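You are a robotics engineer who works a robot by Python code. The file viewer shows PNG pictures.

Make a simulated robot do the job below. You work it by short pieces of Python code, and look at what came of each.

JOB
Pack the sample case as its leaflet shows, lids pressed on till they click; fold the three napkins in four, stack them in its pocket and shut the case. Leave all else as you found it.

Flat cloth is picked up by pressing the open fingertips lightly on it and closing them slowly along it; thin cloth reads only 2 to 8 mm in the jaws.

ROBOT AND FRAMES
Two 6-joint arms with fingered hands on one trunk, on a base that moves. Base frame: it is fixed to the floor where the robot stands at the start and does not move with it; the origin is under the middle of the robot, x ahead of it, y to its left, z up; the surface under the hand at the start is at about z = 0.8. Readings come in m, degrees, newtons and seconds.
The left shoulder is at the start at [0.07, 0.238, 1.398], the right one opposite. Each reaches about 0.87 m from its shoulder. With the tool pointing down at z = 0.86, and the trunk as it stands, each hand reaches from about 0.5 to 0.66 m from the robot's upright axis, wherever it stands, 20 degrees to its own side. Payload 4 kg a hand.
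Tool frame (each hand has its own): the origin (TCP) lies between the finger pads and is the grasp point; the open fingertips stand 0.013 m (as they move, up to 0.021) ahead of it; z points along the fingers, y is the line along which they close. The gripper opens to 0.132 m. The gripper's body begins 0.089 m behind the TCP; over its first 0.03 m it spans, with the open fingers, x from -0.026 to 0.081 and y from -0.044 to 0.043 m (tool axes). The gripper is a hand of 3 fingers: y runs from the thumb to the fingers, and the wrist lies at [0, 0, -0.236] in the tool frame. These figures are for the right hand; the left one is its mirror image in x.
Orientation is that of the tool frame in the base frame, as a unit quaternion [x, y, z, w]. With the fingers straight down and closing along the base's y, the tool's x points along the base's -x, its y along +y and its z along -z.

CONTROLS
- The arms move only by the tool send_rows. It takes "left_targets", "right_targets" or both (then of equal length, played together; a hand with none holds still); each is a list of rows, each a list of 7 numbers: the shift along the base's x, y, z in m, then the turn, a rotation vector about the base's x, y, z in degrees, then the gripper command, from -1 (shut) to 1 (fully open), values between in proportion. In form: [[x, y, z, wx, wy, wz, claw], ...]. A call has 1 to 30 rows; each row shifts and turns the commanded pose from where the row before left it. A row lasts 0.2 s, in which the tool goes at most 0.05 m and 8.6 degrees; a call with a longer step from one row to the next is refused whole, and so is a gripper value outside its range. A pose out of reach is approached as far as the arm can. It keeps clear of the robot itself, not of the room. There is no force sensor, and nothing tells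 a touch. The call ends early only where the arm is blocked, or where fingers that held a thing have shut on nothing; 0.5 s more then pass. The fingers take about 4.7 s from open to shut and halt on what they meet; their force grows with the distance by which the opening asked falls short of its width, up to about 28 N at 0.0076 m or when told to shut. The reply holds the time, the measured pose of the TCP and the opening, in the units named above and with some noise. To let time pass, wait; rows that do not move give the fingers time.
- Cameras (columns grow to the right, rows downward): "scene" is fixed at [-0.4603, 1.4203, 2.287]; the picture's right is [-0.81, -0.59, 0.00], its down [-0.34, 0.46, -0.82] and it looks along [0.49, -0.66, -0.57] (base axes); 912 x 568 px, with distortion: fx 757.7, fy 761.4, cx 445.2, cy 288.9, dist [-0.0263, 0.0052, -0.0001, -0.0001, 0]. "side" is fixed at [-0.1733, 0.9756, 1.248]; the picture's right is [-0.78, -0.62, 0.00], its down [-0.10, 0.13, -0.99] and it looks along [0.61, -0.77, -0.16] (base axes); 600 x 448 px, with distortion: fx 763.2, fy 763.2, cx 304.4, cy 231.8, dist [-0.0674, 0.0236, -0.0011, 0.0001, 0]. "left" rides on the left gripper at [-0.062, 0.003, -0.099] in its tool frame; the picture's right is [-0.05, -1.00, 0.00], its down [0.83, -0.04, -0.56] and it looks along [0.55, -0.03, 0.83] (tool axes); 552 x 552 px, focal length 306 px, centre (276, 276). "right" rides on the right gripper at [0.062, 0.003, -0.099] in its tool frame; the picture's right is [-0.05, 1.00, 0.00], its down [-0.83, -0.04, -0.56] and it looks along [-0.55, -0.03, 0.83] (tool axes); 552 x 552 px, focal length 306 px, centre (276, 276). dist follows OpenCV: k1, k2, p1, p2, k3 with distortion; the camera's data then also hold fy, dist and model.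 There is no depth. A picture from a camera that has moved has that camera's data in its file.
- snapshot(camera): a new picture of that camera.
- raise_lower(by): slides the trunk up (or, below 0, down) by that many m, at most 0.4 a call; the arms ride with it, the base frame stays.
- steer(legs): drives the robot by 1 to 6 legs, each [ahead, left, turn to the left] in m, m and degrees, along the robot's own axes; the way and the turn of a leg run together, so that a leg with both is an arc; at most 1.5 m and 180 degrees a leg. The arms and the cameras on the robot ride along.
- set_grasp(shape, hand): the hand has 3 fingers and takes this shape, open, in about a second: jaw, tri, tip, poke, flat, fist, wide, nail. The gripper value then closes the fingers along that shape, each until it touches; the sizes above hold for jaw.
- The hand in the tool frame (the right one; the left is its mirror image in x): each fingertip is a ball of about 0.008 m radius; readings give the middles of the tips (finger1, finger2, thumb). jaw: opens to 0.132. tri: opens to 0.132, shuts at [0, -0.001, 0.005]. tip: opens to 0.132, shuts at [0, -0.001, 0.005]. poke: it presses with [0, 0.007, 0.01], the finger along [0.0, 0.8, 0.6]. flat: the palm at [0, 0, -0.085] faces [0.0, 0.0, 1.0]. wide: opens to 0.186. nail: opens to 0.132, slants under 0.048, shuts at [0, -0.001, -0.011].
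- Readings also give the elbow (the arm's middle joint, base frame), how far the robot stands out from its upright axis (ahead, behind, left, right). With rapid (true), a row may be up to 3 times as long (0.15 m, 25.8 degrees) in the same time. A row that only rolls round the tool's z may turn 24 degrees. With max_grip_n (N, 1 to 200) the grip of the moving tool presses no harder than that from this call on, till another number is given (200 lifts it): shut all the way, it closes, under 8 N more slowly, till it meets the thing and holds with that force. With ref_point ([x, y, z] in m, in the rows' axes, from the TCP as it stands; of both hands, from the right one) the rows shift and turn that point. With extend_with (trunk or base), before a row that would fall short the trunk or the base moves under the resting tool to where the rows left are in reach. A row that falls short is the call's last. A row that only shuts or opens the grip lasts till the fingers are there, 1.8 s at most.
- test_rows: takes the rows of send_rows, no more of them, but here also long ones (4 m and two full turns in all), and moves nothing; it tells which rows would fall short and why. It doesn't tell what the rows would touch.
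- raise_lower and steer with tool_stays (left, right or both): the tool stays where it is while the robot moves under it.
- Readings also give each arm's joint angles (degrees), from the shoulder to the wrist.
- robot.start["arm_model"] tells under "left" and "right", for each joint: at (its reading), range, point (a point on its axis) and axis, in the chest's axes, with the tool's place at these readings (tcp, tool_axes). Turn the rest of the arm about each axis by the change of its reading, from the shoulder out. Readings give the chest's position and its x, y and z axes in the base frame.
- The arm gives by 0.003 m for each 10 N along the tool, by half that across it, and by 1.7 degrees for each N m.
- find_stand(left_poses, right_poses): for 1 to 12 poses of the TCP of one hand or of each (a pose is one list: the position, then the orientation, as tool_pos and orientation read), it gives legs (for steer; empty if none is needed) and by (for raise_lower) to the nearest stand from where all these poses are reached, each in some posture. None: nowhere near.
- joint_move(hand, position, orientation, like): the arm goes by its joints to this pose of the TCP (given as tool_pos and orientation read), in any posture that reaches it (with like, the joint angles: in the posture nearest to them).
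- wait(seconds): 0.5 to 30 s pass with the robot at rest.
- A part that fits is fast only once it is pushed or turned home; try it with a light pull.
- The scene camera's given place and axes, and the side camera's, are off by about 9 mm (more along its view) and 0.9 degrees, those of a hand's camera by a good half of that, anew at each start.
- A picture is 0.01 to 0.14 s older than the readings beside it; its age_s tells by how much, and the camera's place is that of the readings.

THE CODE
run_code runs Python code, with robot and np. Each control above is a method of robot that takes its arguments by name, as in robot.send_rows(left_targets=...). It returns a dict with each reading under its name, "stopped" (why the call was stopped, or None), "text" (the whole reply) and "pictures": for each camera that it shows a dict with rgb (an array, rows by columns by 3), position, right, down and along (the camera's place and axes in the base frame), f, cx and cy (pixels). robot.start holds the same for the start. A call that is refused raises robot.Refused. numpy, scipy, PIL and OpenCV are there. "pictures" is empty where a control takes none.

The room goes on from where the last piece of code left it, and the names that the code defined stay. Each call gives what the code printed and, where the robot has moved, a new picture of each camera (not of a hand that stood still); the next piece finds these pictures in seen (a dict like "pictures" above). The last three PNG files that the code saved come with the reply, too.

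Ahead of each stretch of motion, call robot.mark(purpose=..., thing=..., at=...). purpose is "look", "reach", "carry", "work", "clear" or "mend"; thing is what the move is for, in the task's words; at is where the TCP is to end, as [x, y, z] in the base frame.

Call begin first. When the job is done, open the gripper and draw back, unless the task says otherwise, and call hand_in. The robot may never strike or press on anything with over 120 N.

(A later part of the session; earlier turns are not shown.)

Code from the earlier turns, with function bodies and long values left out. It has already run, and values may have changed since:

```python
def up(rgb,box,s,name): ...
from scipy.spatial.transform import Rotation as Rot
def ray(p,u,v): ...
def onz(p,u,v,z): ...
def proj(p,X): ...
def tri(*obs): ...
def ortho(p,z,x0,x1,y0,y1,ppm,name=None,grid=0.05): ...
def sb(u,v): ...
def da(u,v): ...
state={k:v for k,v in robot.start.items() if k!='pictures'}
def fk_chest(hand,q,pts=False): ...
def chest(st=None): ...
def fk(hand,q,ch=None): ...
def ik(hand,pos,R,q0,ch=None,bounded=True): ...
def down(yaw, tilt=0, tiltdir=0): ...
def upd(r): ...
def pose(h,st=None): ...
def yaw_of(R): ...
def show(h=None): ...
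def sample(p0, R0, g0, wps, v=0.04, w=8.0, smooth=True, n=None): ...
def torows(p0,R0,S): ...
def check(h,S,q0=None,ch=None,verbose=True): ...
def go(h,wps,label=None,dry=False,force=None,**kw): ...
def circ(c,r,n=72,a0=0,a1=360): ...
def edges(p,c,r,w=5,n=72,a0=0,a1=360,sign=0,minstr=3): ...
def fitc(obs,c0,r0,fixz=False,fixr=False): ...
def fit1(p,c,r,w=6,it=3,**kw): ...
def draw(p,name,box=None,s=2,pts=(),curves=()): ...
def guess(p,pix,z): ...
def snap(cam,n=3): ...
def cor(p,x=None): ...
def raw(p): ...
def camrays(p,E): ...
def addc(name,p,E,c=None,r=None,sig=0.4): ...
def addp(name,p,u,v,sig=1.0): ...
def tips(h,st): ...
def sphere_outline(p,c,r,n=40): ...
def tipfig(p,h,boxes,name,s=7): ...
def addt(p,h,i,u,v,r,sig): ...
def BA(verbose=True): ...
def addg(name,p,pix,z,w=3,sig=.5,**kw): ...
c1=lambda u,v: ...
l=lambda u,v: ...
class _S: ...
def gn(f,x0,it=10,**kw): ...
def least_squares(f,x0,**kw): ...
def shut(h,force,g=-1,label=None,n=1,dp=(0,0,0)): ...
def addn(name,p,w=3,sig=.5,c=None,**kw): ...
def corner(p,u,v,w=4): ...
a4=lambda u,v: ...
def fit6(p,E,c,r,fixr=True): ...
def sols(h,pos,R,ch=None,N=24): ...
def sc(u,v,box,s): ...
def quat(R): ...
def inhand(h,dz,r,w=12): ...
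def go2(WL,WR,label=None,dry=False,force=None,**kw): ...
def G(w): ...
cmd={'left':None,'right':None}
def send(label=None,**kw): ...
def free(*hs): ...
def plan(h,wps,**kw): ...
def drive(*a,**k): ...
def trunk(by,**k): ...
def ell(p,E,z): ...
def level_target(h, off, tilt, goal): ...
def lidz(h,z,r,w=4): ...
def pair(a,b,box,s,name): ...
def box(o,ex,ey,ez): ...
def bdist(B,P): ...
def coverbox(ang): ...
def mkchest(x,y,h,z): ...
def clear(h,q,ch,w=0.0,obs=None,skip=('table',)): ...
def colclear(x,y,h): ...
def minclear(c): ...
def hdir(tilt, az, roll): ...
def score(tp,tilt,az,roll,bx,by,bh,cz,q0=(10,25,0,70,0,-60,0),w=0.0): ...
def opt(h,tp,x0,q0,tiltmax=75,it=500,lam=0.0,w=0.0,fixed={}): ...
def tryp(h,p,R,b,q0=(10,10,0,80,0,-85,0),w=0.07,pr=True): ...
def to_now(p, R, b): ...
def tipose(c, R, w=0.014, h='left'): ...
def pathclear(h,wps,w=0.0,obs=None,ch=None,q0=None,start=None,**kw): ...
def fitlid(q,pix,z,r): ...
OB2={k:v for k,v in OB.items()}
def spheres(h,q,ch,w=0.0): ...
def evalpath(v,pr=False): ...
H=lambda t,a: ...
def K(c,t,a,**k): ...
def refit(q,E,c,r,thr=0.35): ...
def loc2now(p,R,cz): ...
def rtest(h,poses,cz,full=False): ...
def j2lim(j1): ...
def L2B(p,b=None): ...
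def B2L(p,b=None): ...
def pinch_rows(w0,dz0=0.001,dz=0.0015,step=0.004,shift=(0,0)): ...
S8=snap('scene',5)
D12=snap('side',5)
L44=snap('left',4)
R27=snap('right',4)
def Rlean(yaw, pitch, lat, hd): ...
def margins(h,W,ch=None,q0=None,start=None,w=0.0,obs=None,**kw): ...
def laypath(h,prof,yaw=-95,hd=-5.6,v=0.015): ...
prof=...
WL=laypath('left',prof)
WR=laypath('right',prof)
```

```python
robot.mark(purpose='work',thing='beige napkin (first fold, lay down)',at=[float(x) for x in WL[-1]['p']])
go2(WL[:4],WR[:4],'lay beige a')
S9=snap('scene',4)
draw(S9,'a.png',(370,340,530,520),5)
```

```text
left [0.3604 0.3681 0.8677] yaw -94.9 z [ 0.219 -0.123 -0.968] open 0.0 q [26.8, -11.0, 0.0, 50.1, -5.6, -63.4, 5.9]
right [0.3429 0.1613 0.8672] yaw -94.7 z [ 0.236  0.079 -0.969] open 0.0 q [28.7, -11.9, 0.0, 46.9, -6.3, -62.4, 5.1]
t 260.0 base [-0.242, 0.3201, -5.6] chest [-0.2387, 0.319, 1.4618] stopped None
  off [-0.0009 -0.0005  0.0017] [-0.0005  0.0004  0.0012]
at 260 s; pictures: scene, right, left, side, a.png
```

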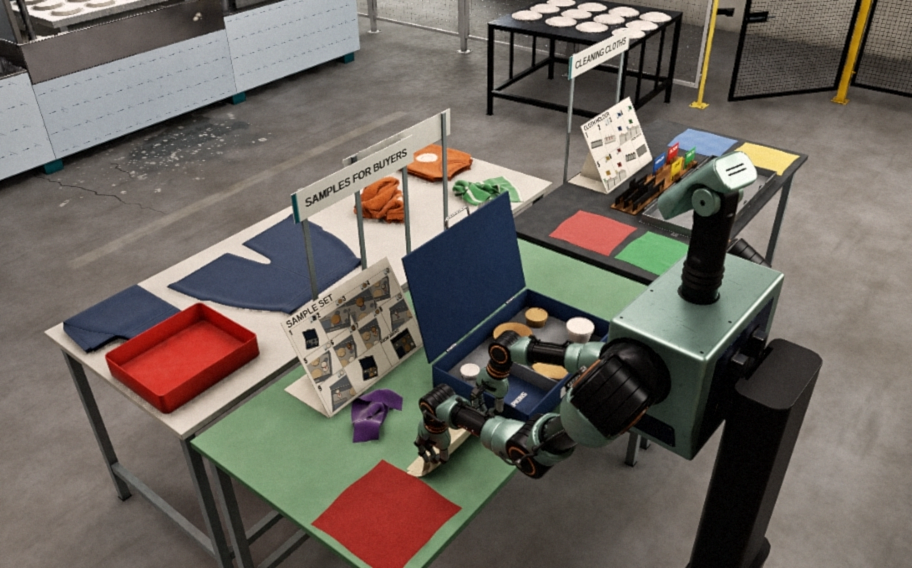

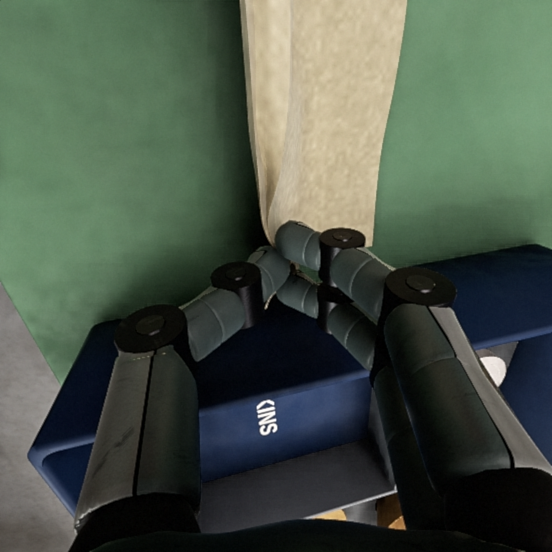

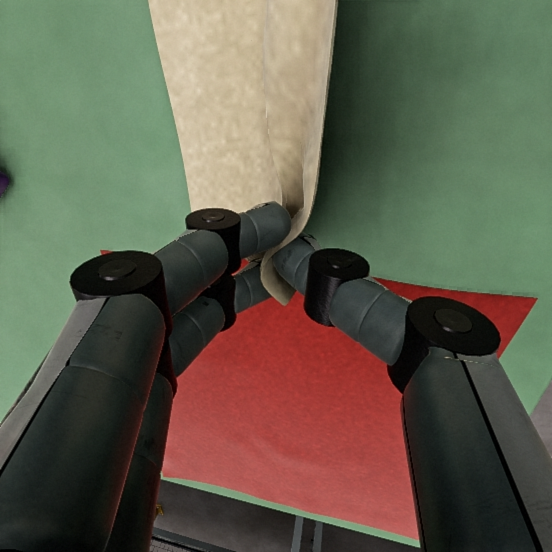

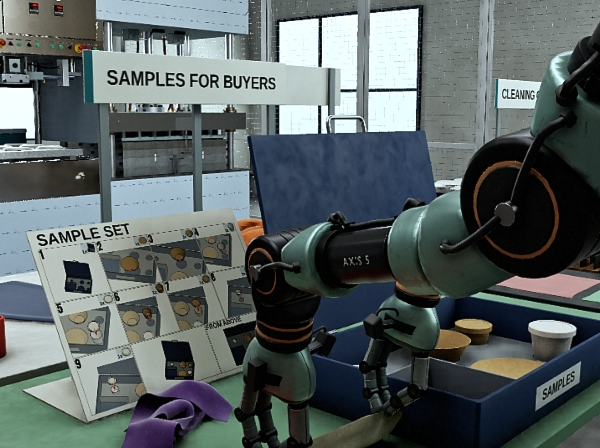

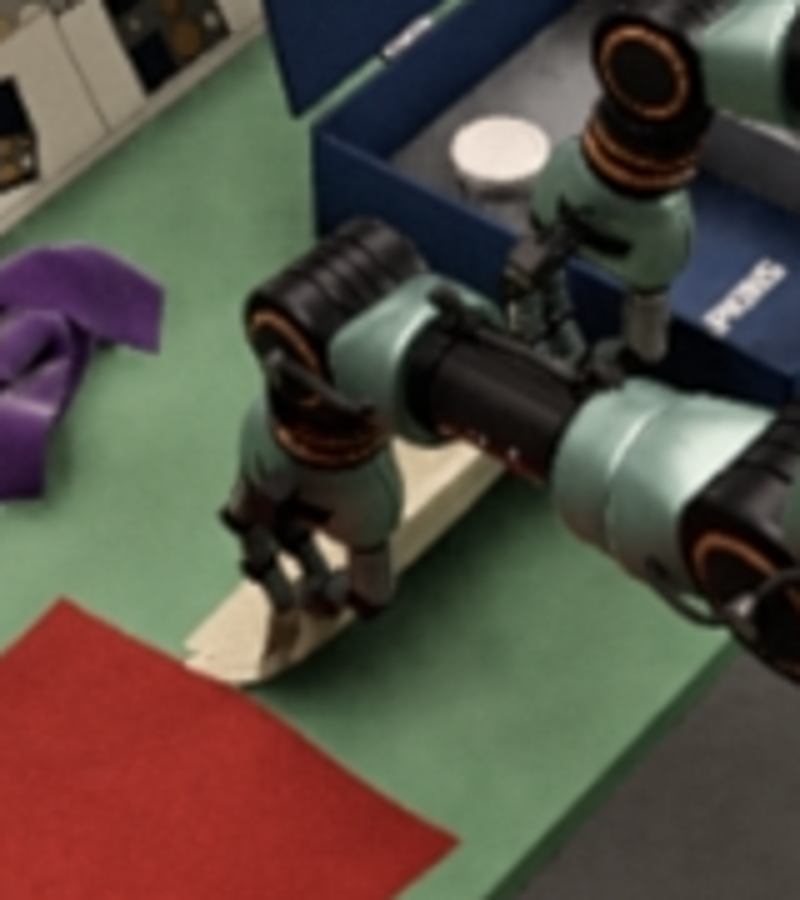

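```python
go2(WL[4:],WR[4:],'lay beige b')
S9=snap('scene',4)
draw(S9,'a.png',(370,340,530,520),5)
```

```text
left [0.2709 0.3769 0.8266] yaw -95.1 z [ 0.001 -0.193 -0.981] open 0.0 q [19.4, -9.0, 0.0, 54.5, 2.7, -72.3, 2.7]
right [0.2531 0.1699 0.8259] yaw -95.2 z [ 0.037  0.19  -0.981] open 0.0 q [20.7, -10.0, 0.0, 52.2, 1.8, -71.3, 2.2]
t 262.4 base [-0.242, 0.3201, -5.6] chest [-0.239, 0.3189, 1.4618] stopped None
  off [-0.0009 -0.0005  0.0016] [-0.0008  0.0002  0.0009]
at 262 s; pictures: scene, right, left, side, a.png
```

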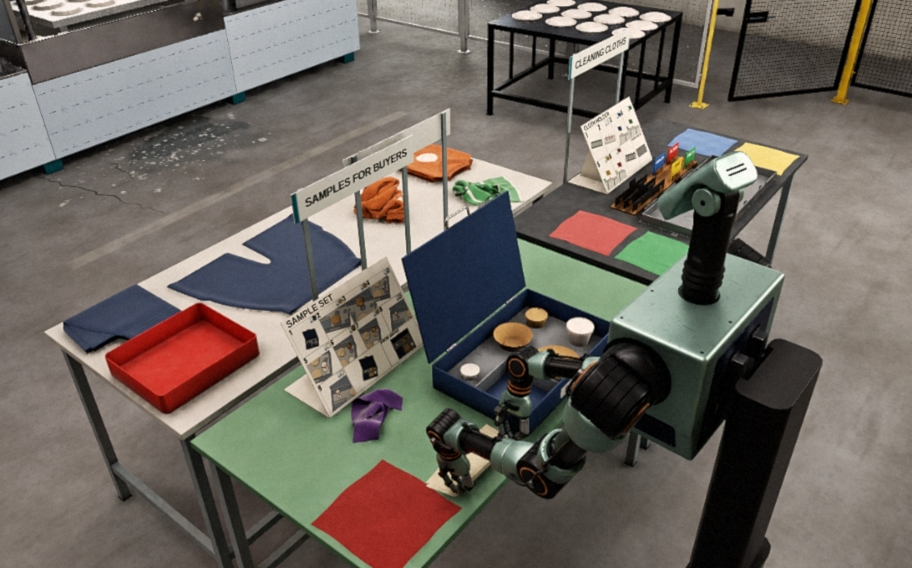

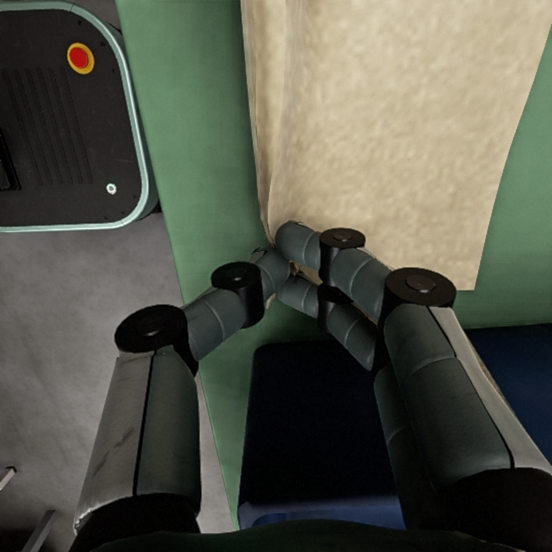

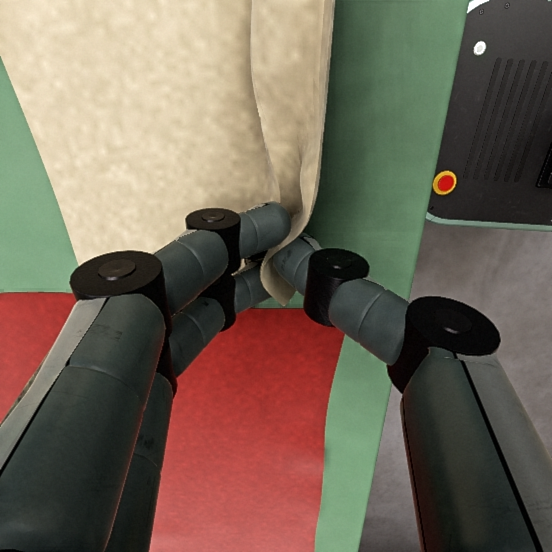

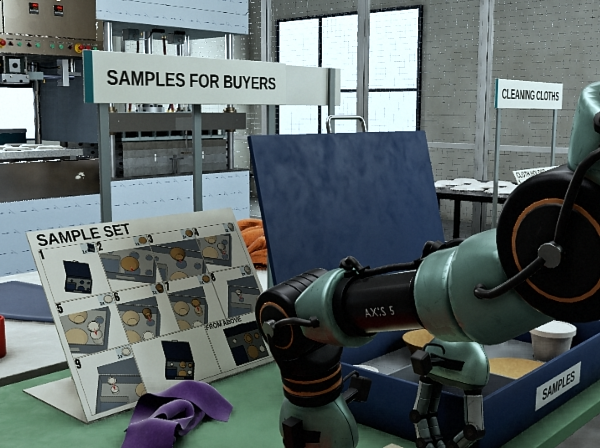

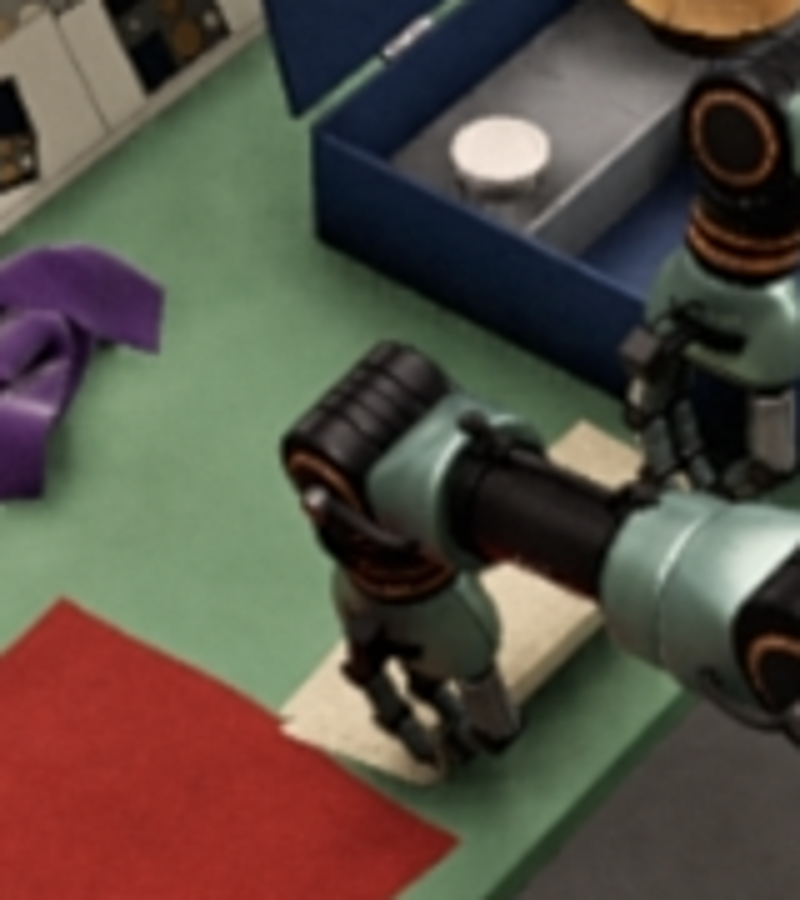

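```python
hd=-5.6; f=np.array([np.cos(np.radians(hd)),np.sin(np.radians(hd)),0]); l=np.array([-f[1],f[0],0]); Z=np.array([0,0,1.])
pl=cmd['left'][0]; pr=cmd['right'][0]
WL=[dict(p=pl-0.032*f+0.001*Z,R=Rlean(-95,1,-14,hd),g=G(0.04),n=8),dict(p=pl-0.04*f+0.03*Z+0.012*l,R=Rlean(-95,0,-14,hd),v=0.015),dict(p=L2B((0.38,0.24,0.93)),R=down(-95))]
WR=[dict(p=pr-0.032*f+0.001*Z,R=Rlean(-95,1,15,hd),g=G(0.04),n=8),dict(p=pr-0.04*f+0.03*Z-0.002*l,R=Rlean(-95,0,19,hd),v=0.015),dict(p=pr-0.04*f+0.075*Z-0.02*l,R=Rlean(-80,0,17,hd),v=0.02),dict(p=L2B((0.47,-0.18,0.93)),R=Rlean(-50,0,3,hd),g=G(0.07))]
margins('left',WL,w=0.04); margins('right',WR,w=0.04);
go2(WL,WR,dry=True)
```

```text
left n 16 err 0.00 j2 margin min 0.9 at 0 j4 min 53 j6 -100.0 j7 1.0 3.0 {}
right n 18 err 0.00 j2 margin min -0.0 at 1 j4 min 51 j6 -97.0 j7 -45.0 2.0 {'case': (0.01, 34, 9), 'front': (0.016, 33, 7)}
left n 18 maxerr 0.00 qmin [  -6.   -9.    0.   53.    1. -100.    1.] qmax [ 20.   1.   0. 107.   6. -72.   3.] end [  -6.    1.    0.  107.    1. -100.    1.]
right n 18 maxerr 0.00 qmin [ 10. -10.   0.  51.  -4. -97. -45.] qmax [ 21.  -7.   0.  88.  12. -71.   2.] end [ 10.  -8.   0.  88.  -4. -97. -45.]
right hand would fall short: row 4, 5, 6, 7, 8 (row 4: the arm would meet the robot's body; short by 0.004 m and 0.0 degrees; another posture of the arm reaches the last pose; with extend_with the robot looks for a place from which the rows are in reach)
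left fingertips at the last pose, as now bent (base frame): [[0.16, 0.509, 0.925], [0.164, 0.533, 0.926], [0.151, 0.522, 0.927]]
right fingertips at the last pose, as now bent (base frame): [[0.201, 0.106, 0.925], [0.216, 0.087, 0.925], [0.201, 0.09, 0.926]]
at 262 s; pictures: scene, side
```

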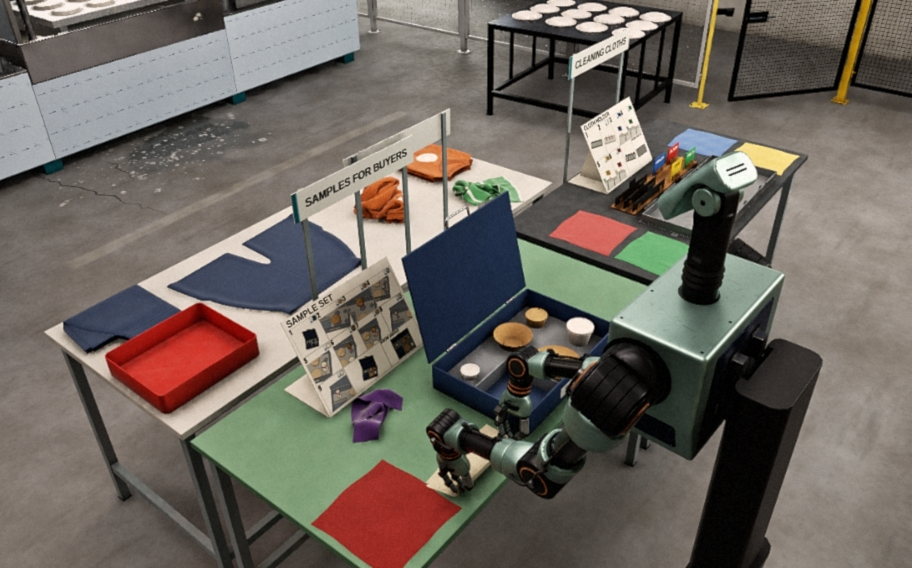

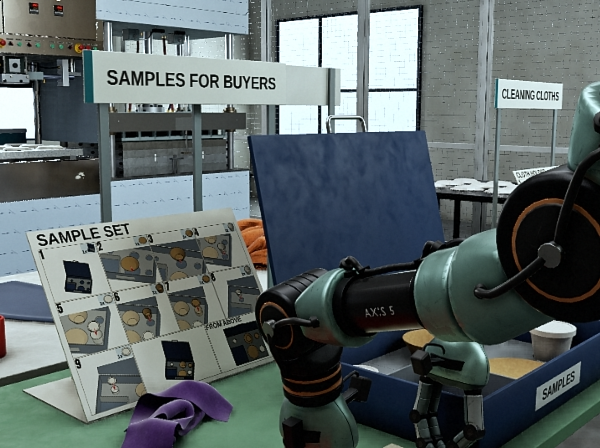

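```python
WL=[dict(p=pl-0.032*f+0.001*Z,R=Rlean(-95,-7,-12,hd),g=G(0.04),n=8),dict(p=pl-0.04*f+0.03*Z+0.012*l,R=Rlean(-95,-8,-13,hd),v=0.015),dict(p=L2B((0.36,0.26,0.93)),R=down(-95))]
WR=[dict(p=pr-0.032*f+0.001*Z,R=Rlean(-95,-7,14,hd),g=G(0.04),n=8),dict(p=pr-0.04*f+0.03*Z-0.001*l,R=Rlean(-95,-9,17,hd),v=0.015),dict(p=pr-0.035*f+0.08*Z-0.015*l,R=Rlean(-80,-8,17,hd),v=0.02),dict(p=L2B((0.514,-0.18,0.93)),R=down(-25),g=G(0.08))]
margins('left',WL,w=0.04); margins('right',WR,w=0.04);
SL,rl=plan('left',WL,n=20); SR,rr=plan('right',WR,n=20)
t=robot.test_rows(left_targets=rl,right_targets=rr)['text']; print(t[:200])
if t.startswith('every'):
    robot.mark(purpose='clear',thing='beige napkin',at=[float(x) for x in WR[-1]['p']])
    send('release beige',left_targets=rl,right_targets=rr); show()
    S10=snap('scene',6); R28=snap('right',4)
    ortho(cor(S10),0.806,0.15,0.5,0.05,0.5,2000,'a.png');
```

```text
left n 16 err 0.00 j2 margin min 0.9 at 0 j4 min 52 j6 -100.0 j7 2.0 4.0 {}
right n 21 err 0.00 j2 margin min 0.2 at 0 j4 min 50 j6 -97.0 j7 -69.0 2.0 {'case': (0.011, 33, 7), 'front': (0.019, 33, 7)}
every row is in reach
left fingertips at the last pose, as now bent (base frame): [[0.143, 0.531, 0.925], [0.147, 0.555, 0.926], [0.134, 0.544, 0.927]]
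right fingertips at the last pose, as now bent (
left [0.1411 0.5432 0.9323] yaw -94.9 z [-0.    -0.003 -1.   ] open 0.0388 q [-10.5, 6.0, 0.0, 110.8, 6.2, -100.1, 3.1]
right [0.2514 0.091  0.9307] yaw -25.0 z [ 0.003  0.003 -1.   ] open 0.0789 q [17.7, -8.1, 0.0, 77.4, -7.6, -95.0, -69.2]
t 267.0 base [-0.242, 0.3201, -5.6] chest [-0.2398, 0.3193, 1.4618] stopped None
at 267 s; pictures: scene, right, left, side, a.png
```

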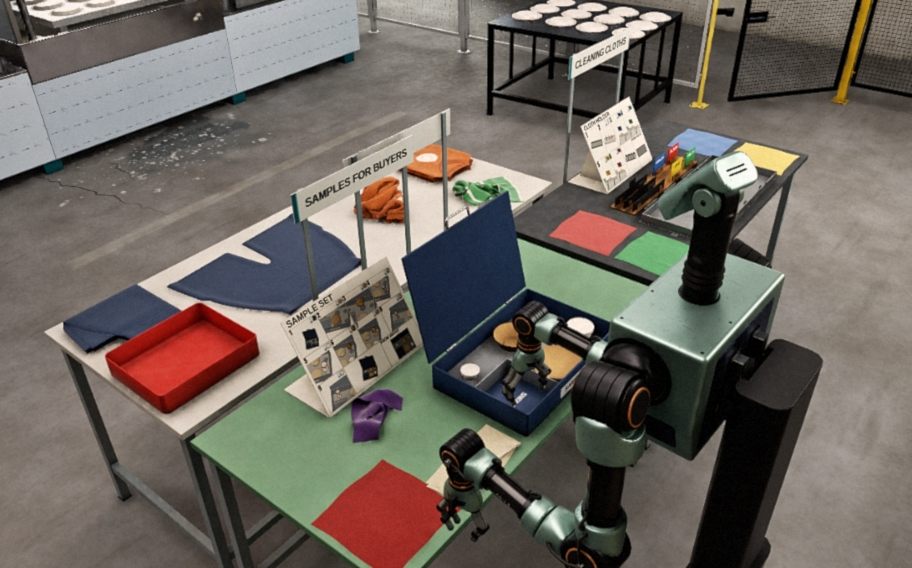

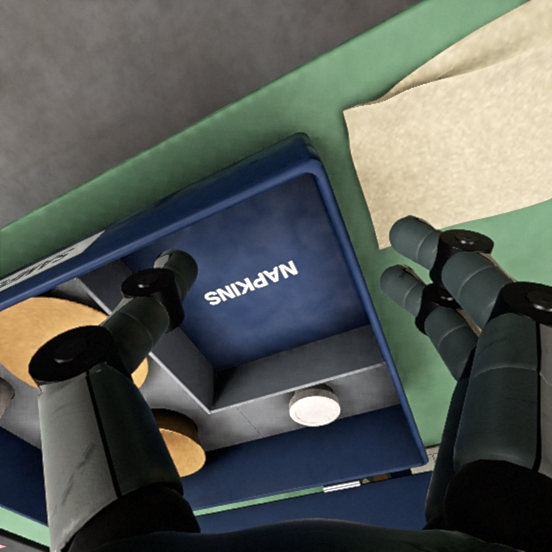

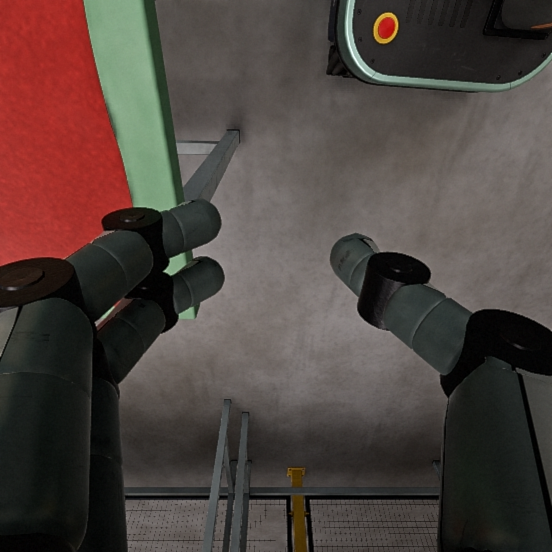

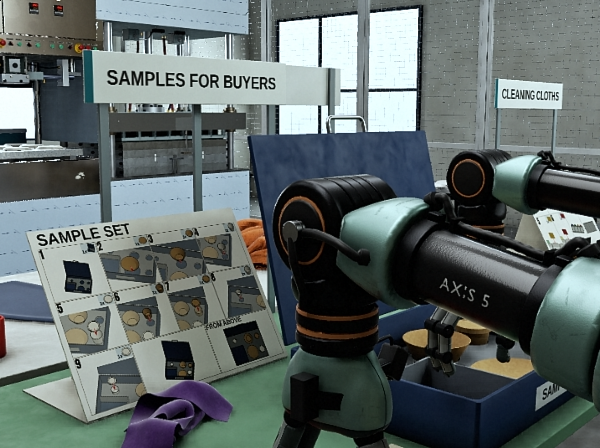

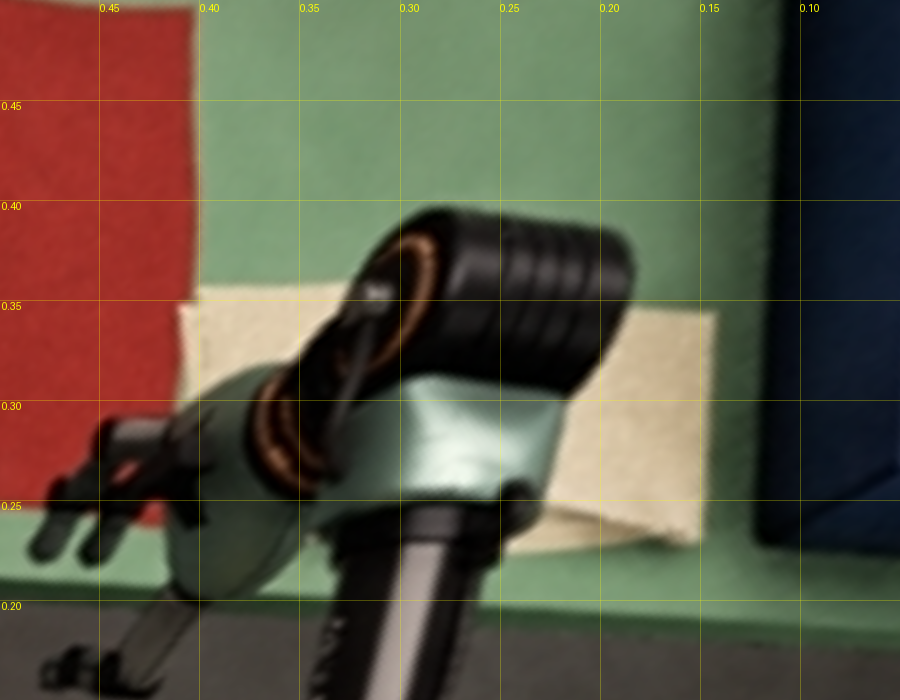

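```python
robot.mark(purpose='reach',thing='beige napkin (second fold)',at=[0.29,0.275,0.93])
drive(-0.242,0.3201,14.5)
S11=snap('scene',6); R29=snap('right',5)
ortho(cor(S11),0.806,0.15,0.5,0.05,0.5,2000,'a.png');ortho(cor(R29),0.806,0.15,0.5,0.05,0.5,2000,'b.png');
```

```text
left [0.0415 0.6608 0.9317] yaw -74.9 z [ 0.005  0.004 -1.   ] open 0.0388 q [-10.8, 5.8, 0.0, 110.9, 5.7, -99.6, 3.0]
right [0.2997 0.2731 0.9309] yaw -5.0 z [ 0.002  0.006 -1.   ] open 0.0789 q [17.8, -8.2, 0.0, 77.4, -7.6, -95.0, -69.0]
t 268.7 base [-0.2401, 0.3172, 14.2] chest [-0.2399, 0.3197, 1.4618] stopped None
at 269 s; pictures: scene, right, left, side, a.png, b.png
```

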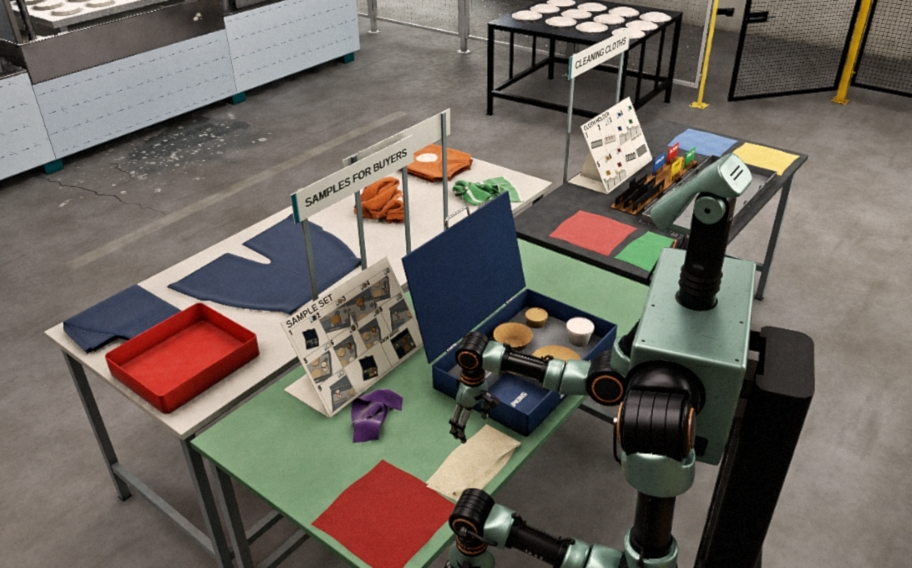

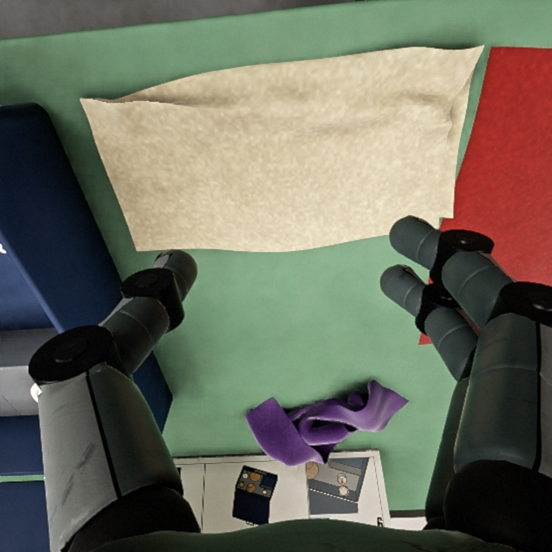

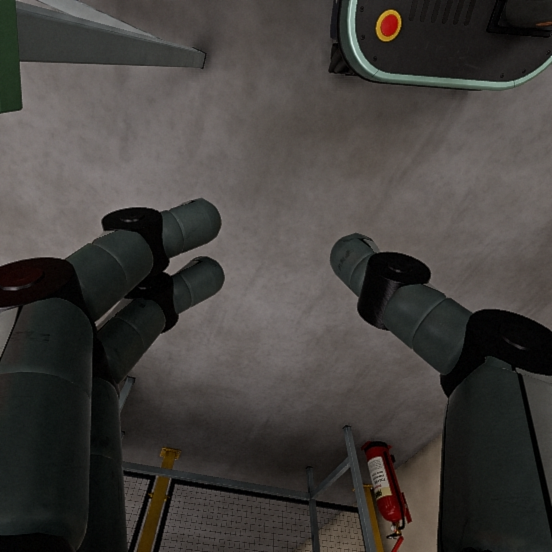

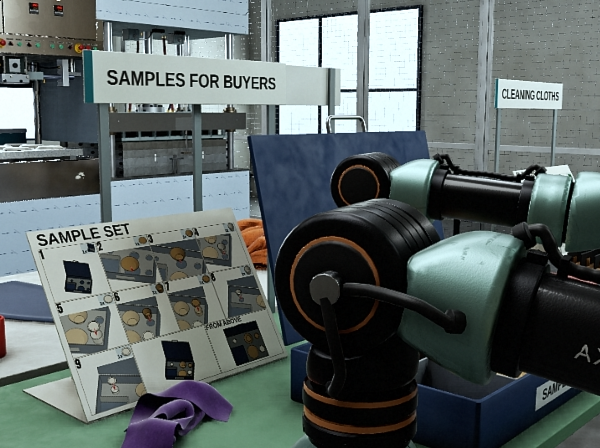

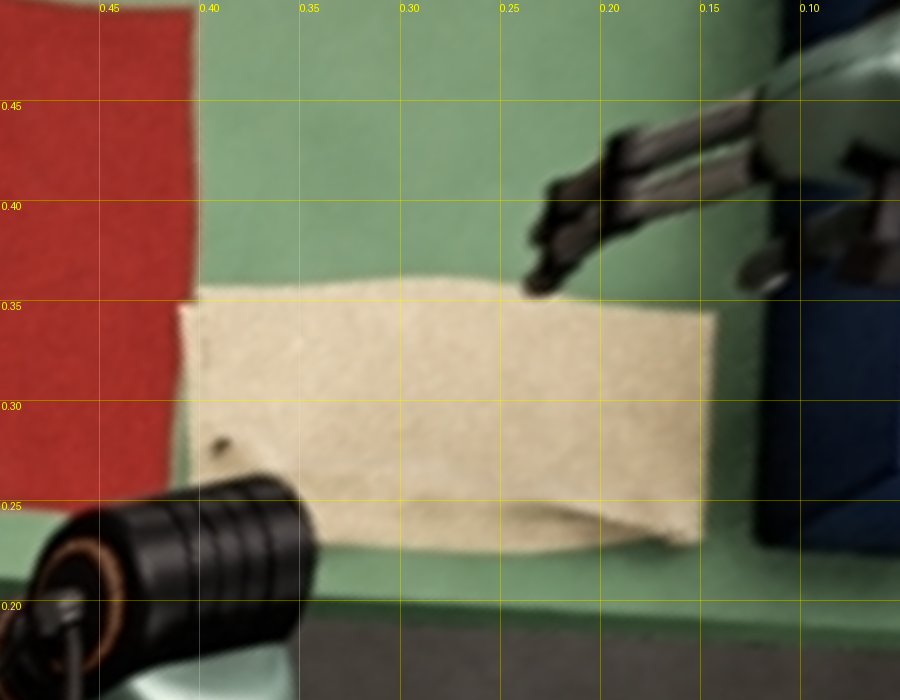

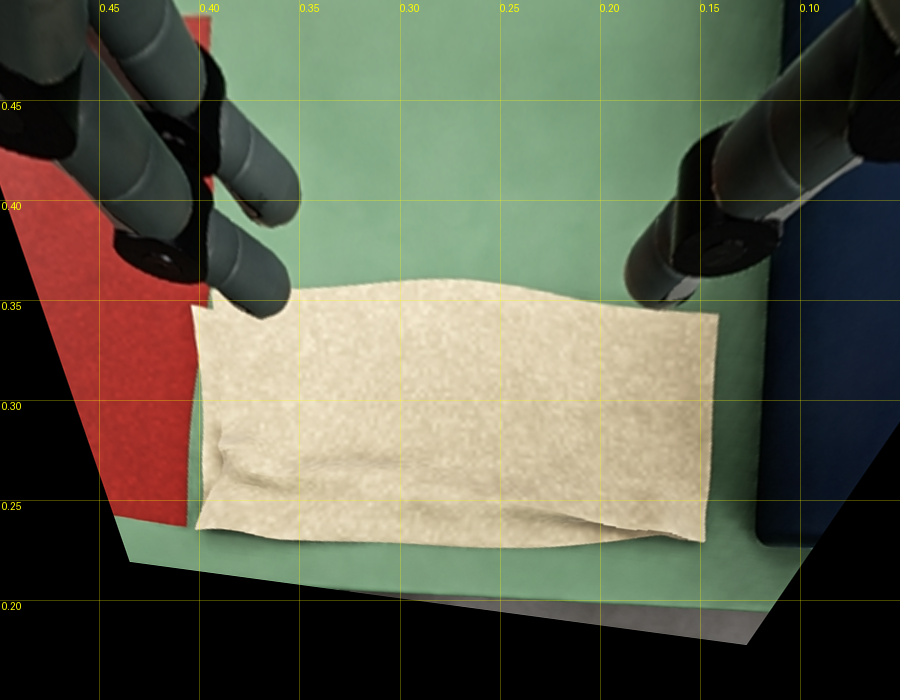

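```python
R2f=down(-2.3,1.3,87.7)
P2=np.array([0.295,0.272,0.814])
W=[dict(p=P2+[0,0,0.03],R=R2f,g=G(0.074),v=0.03),dict(p=P2+[0,0,0.008],v=0.01),dict(p=P2,v=0.003)]
margins('right',W,w=0.074)
robot.mark(purpose='reach',thing='beige napkin (second fold)',at=[float(x) for x in P2])
go('right',W,'press strip')
print(state['right_fingertips'],[np.round(t[2],4) for t in tips('right',state)])
```

```text
right n 9 err 0.00 j2 margin min 2.0 at 0 j4 min 49 j6 -92.0 j7 -70.0 -69.0 {}
right [0.2948 0.2722 0.8151] yaw -2.5 z [ 0.     0.022 -1.   ] open 0.0745 q [21.7, -5.8, 0.0, 50.3, -4.3, -71.7, -69.9]
t 270.7 base [-0.2402, 0.3172, 14.2] chest [-0.2405, 0.3203, 1.4618] stopped None
  off [-0.0002  0.0002  0.0011]
[[0.0124, 0.0439, 0.0047], [-0.012, 0.0452, 0.0061], [-0.0001, -0.0475, 0.004]] [np.float64(0.8114), np.float64(0.81), np.float64(0.8101)]
at 271 s; pictures: scene, right, side
```

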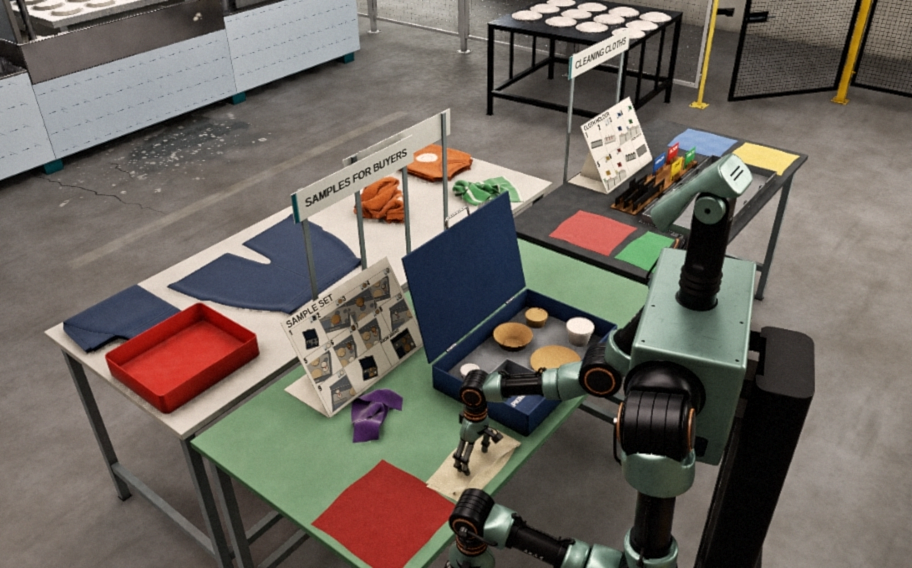

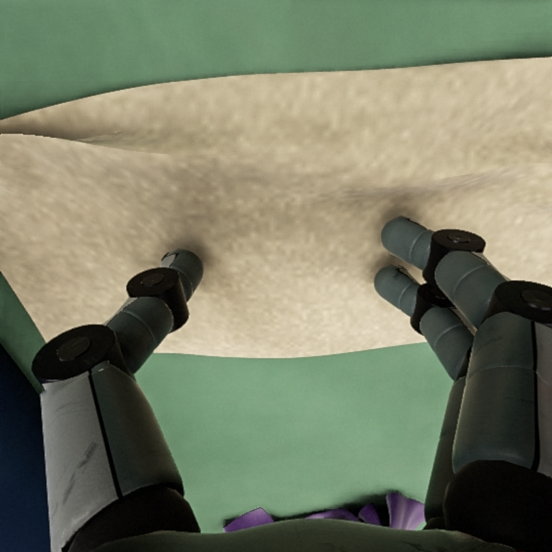

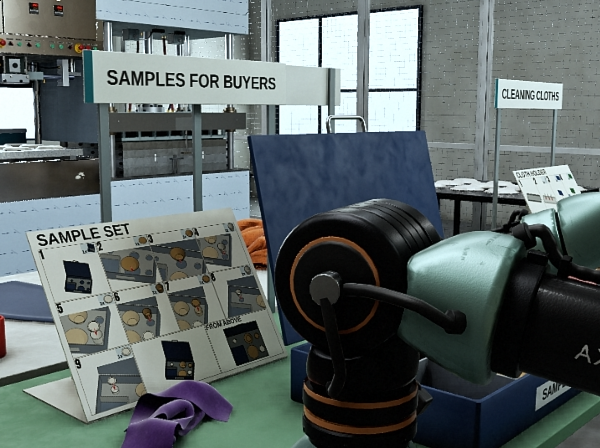

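```python
robot.mark(purpose='work',thing='beige napkin (second fold)',at=[0.295,0.272,0.815])
r=send('pinch strip a',right_targets=[[0,0,-0.0025,0,0,0,float(G(0.074))],[0,0,0,0,0,0,float(G(0.036))]]); show('right')
print(state['right_fingertips'])
S12=snap('scene',6); R30=snap('right',5)
ortho(cor(S12),0.806,0.15,0.5,0.05,0.5,2000,'a.png');
```

```text
right [0.2949 0.2724 0.8119] yaw -2.5 z [-0.001  0.024 -1.   ] open 0.0241 q [22.1, -5.7, 0.0, 49.3, -4.2, -71.0, -69.9]
t 272.4 base [-0.2402, 0.3172, 14.2] chest [-0.24, 0.3204, 1.4617] stopped None
[[0.0117, 0.0124, 0.0018], [-0.0117, 0.0132, 0.0022], [0.0008, -0.0137, 0.0003]]
at 273 s; pictures: scene, right, side, a.png
```

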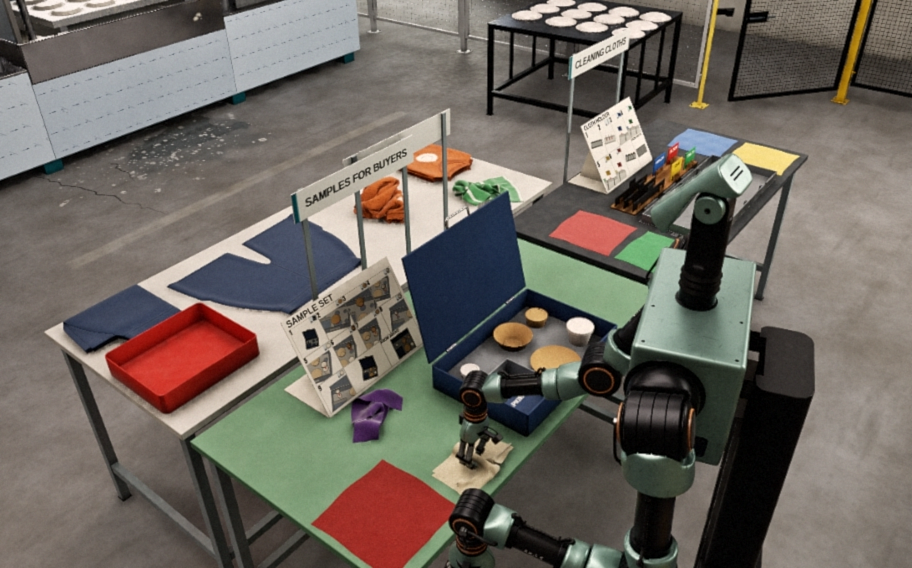

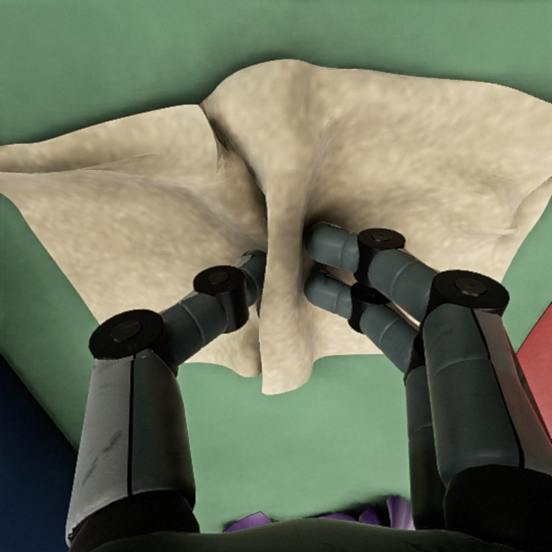

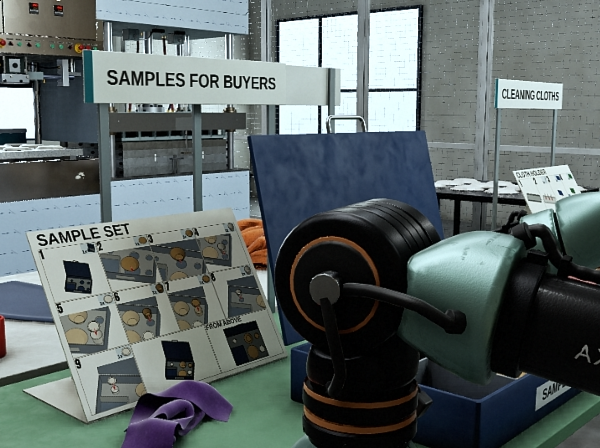

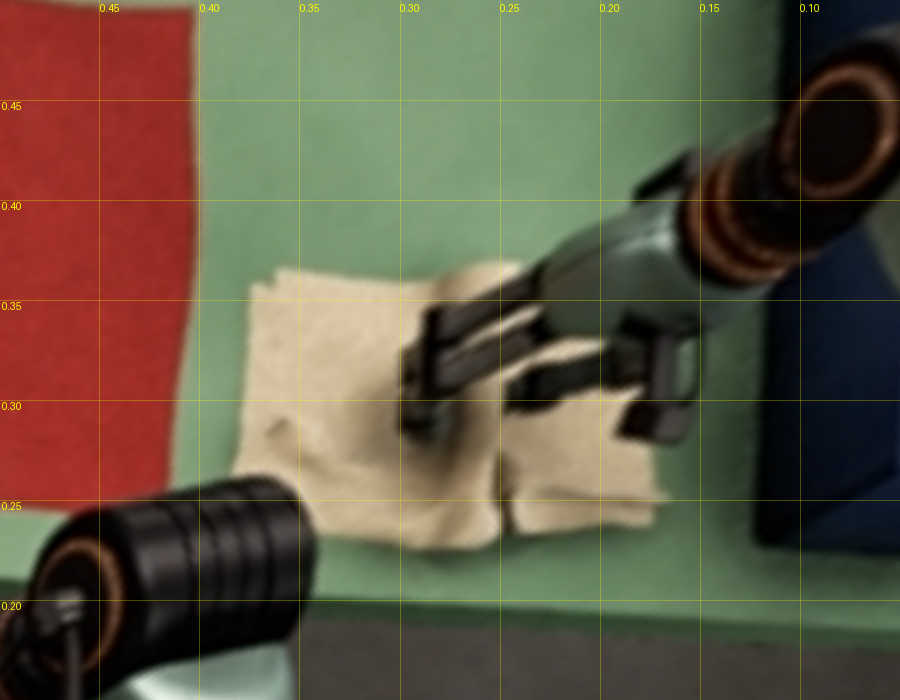

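```python
r=send('pinch strip b',right_targets=[[0,0,0.001,0,0,0,-1.0],[0,0,0,0,0,0,-1.0]]); show('right'); print(state['right_fingertips'])
W=[dict(p=np.array([0.295,0.272,0.83]),v=0.008),dict(p=np.array([0.297,0.268,0.90]),v=0.02),dict(p=np.array([0.30,0.262,0.955]),v=0.02)]
margins('right',W)
go('right',W,'lift strip')
print(state['right_fingertips'])
S12=snap('scene',6); R30=snap('right',5)
draw(S12,'a.png',(400,360,540,510),6)
```

```text
right [0.2949 0.2723 0.8131] yaw -2.5 z [ 0.001  0.026 -1.   ] open 0.0102 q [22.1, -5.7, 0.0, 49.4, -4.1, -71.1, -70.0]
t 274.0 base [-0.2402, 0.3172, 14.2] chest [-0.2409, 0.3203, 1.4618] stopped None
[[0.0124, 0.008, 0.003], [-0.0126, 0.0078, 0.003], [0.0005, -0.0078, 0.0013]]
right n 10 err 0.00 j2 margin min 3.2 at 6 j4 min 49 j6 -99.0 j7 -72.0 -70.0 {}
right [0.2999 0.2622 0.9545] yaw -2.5 z [-0.001  0.024 -1.   ] open 0.0085 q [17.2, -6.4, 0.0, 82.7, -4.8, -99.5, -72.3]
t 276.4 base [-0.2402, 0.3172, 14.2] chest [-0.2403, 0.3203, 1.4618] stopped None
  off [-0.0001  0.0002 -0.0005]
[[0.0122, 0.0076, 0.0039], [-0.0119, 0.0076, 0.0044], [0.0005, -0.0078, 0.0013]]
at 277 s; pictures: scene, right, side, a.png
```

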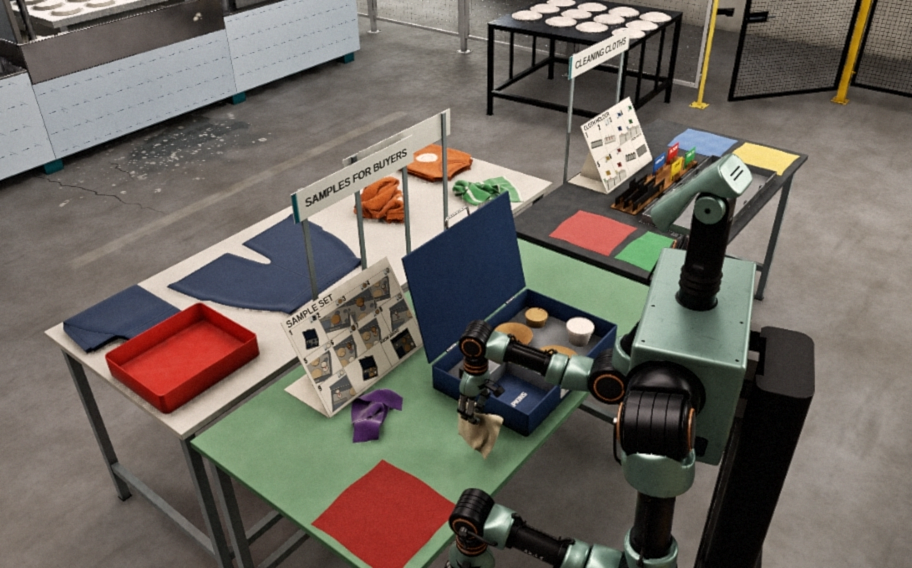

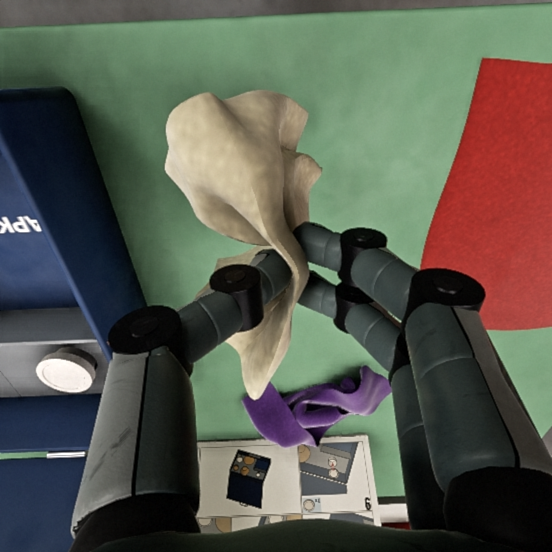

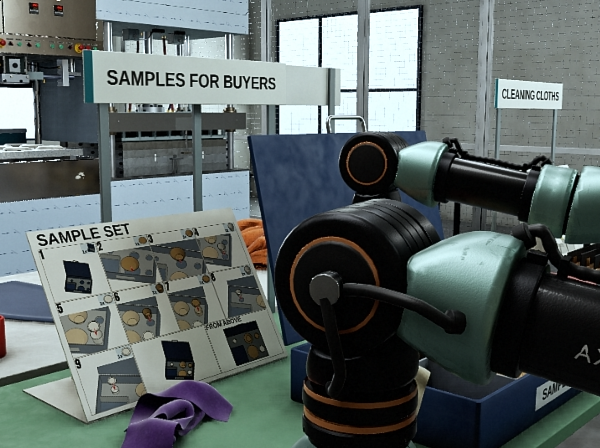

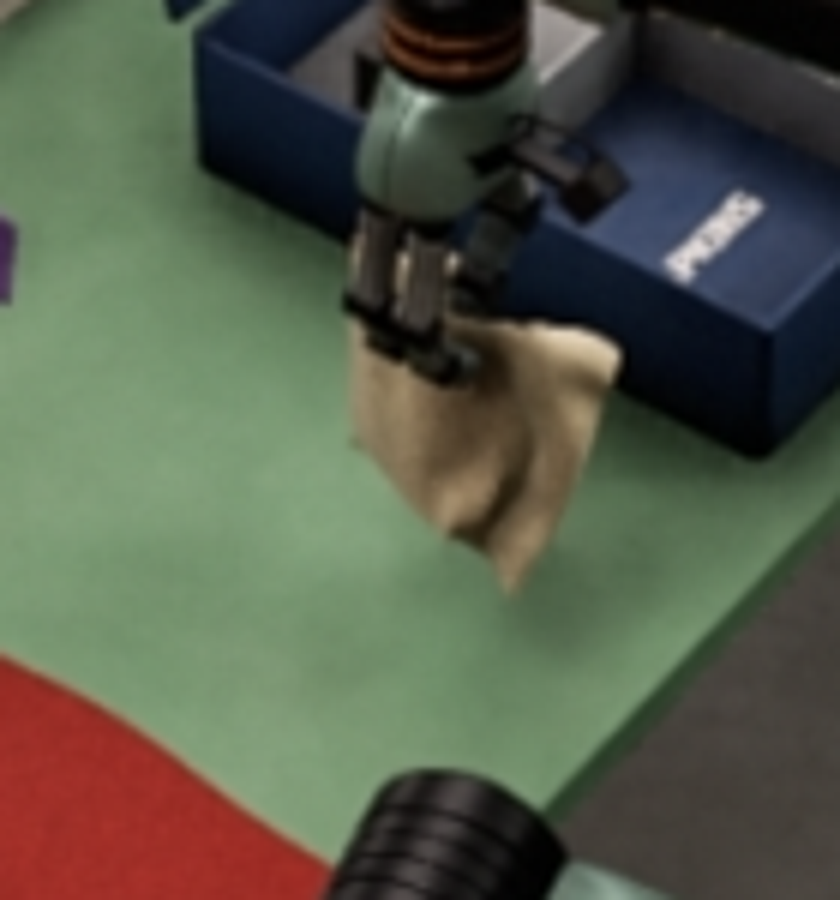

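```python
draw(R30,'a.png',(140,60,400,420),3)
q=cor(R30); s=cor(S12)
def dS(u,v): return 400+u/6,360+v/6
print('bottom near',tri((s,*dS(513,597)),(q,308,112)))
print('bottom mid',tri((s,*dS(455,542)),(q,322,168)))
print('top near',tri((s,*dS(620,350)),(q,175,108)))
print('top far',tri((s,*dS(357,240)),(q,256,398)))
print(pose('right')[0])
```

```text
bottom near (array([0.2541, 0.283 , 0.8448]), [array([-0.2, -0.1]), array([-0.4, -0.9])])
bottom mid (array([0.2817, 0.2881, 0.8667]), [array([-0.7, -0.4]), array([-1. , -3.3])])
top near (array([0.2371, 0.2313, 0.9543]), [array([-0.5,  0.1]), array([-3.2, -3.1])])
top far (array([0.3592, 0.2436, 0.9669]), [array([-0.1, -1.6]), array([ 4.1, -7.9])])
[0.2999 0.2622 0.9545]
at 277 s; pictures: a.png
```

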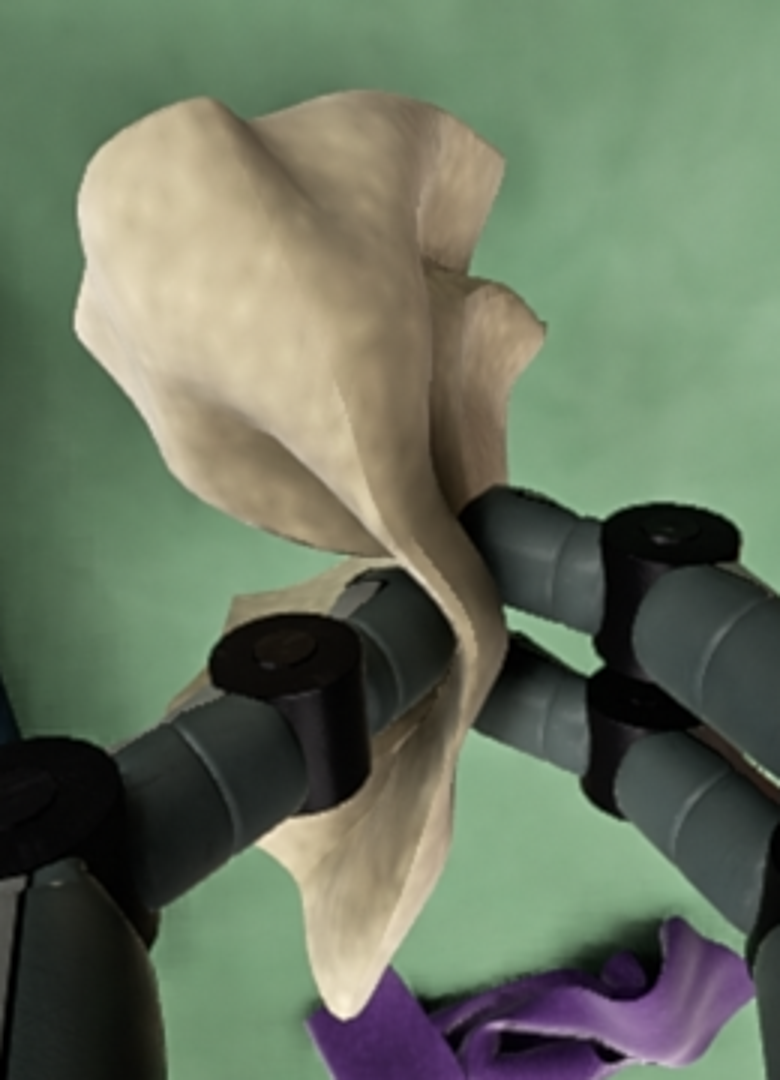

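```python
Rp=down(-3.1,6,87)
W=[dict(p=np.array([0.329,0.175,0.932]),R=down(-3.1,10,87),v=0.025),dict(p=np.array([0.327,0.10,0.920]),R=down(-3.1,14,87),v=0.018),dict(p=np.array([0.325,0.055,0.905]),v=0.015),dict(p=np.array([0.323,0.018,0.875]),R=down(-3.1,10,87),v=0.012),dict(p=np.array([0.322,-0.012,0.846]),R=Rp,v=0.01)]
margins('right',W,w=0.008)
robot.mark(purpose='carry',thing='beige napkin',at=[float(x) for x in W[-1]['p']])
go('right',W,'beige to pocket')
S13=snap('scene',6); R31=snap('right',5)
draw(S13,'a.png',(450,330,590,450),6); draw(R31,'b.png',(0,0,552,420),2)
```

```text
right n 21 err 0.00 j2 margin min 5.6 at 0 j4 min 52 j6 -99.0 j7 -92.0 -72.0 {'case': (0.021, 36, 9), 'pk2': (0.015, 39, 20)}
right [ 0.3221 -0.0122  0.8457] yaw -2.7 z [ 0.009  0.106 -0.994] open 0.0085 q [16.2, 27.4, 0.0, 53.4, 33.7, -73.3, -91.5]
t 281.9 base [-0.2402, 0.3172, 14.2] chest [-0.2403, 0.319, 1.4618] stopped None
  off [ 0.0001 -0.0002 -0.0003]
at 282 s; pictures: scene, right, side, a.png, b.png
```

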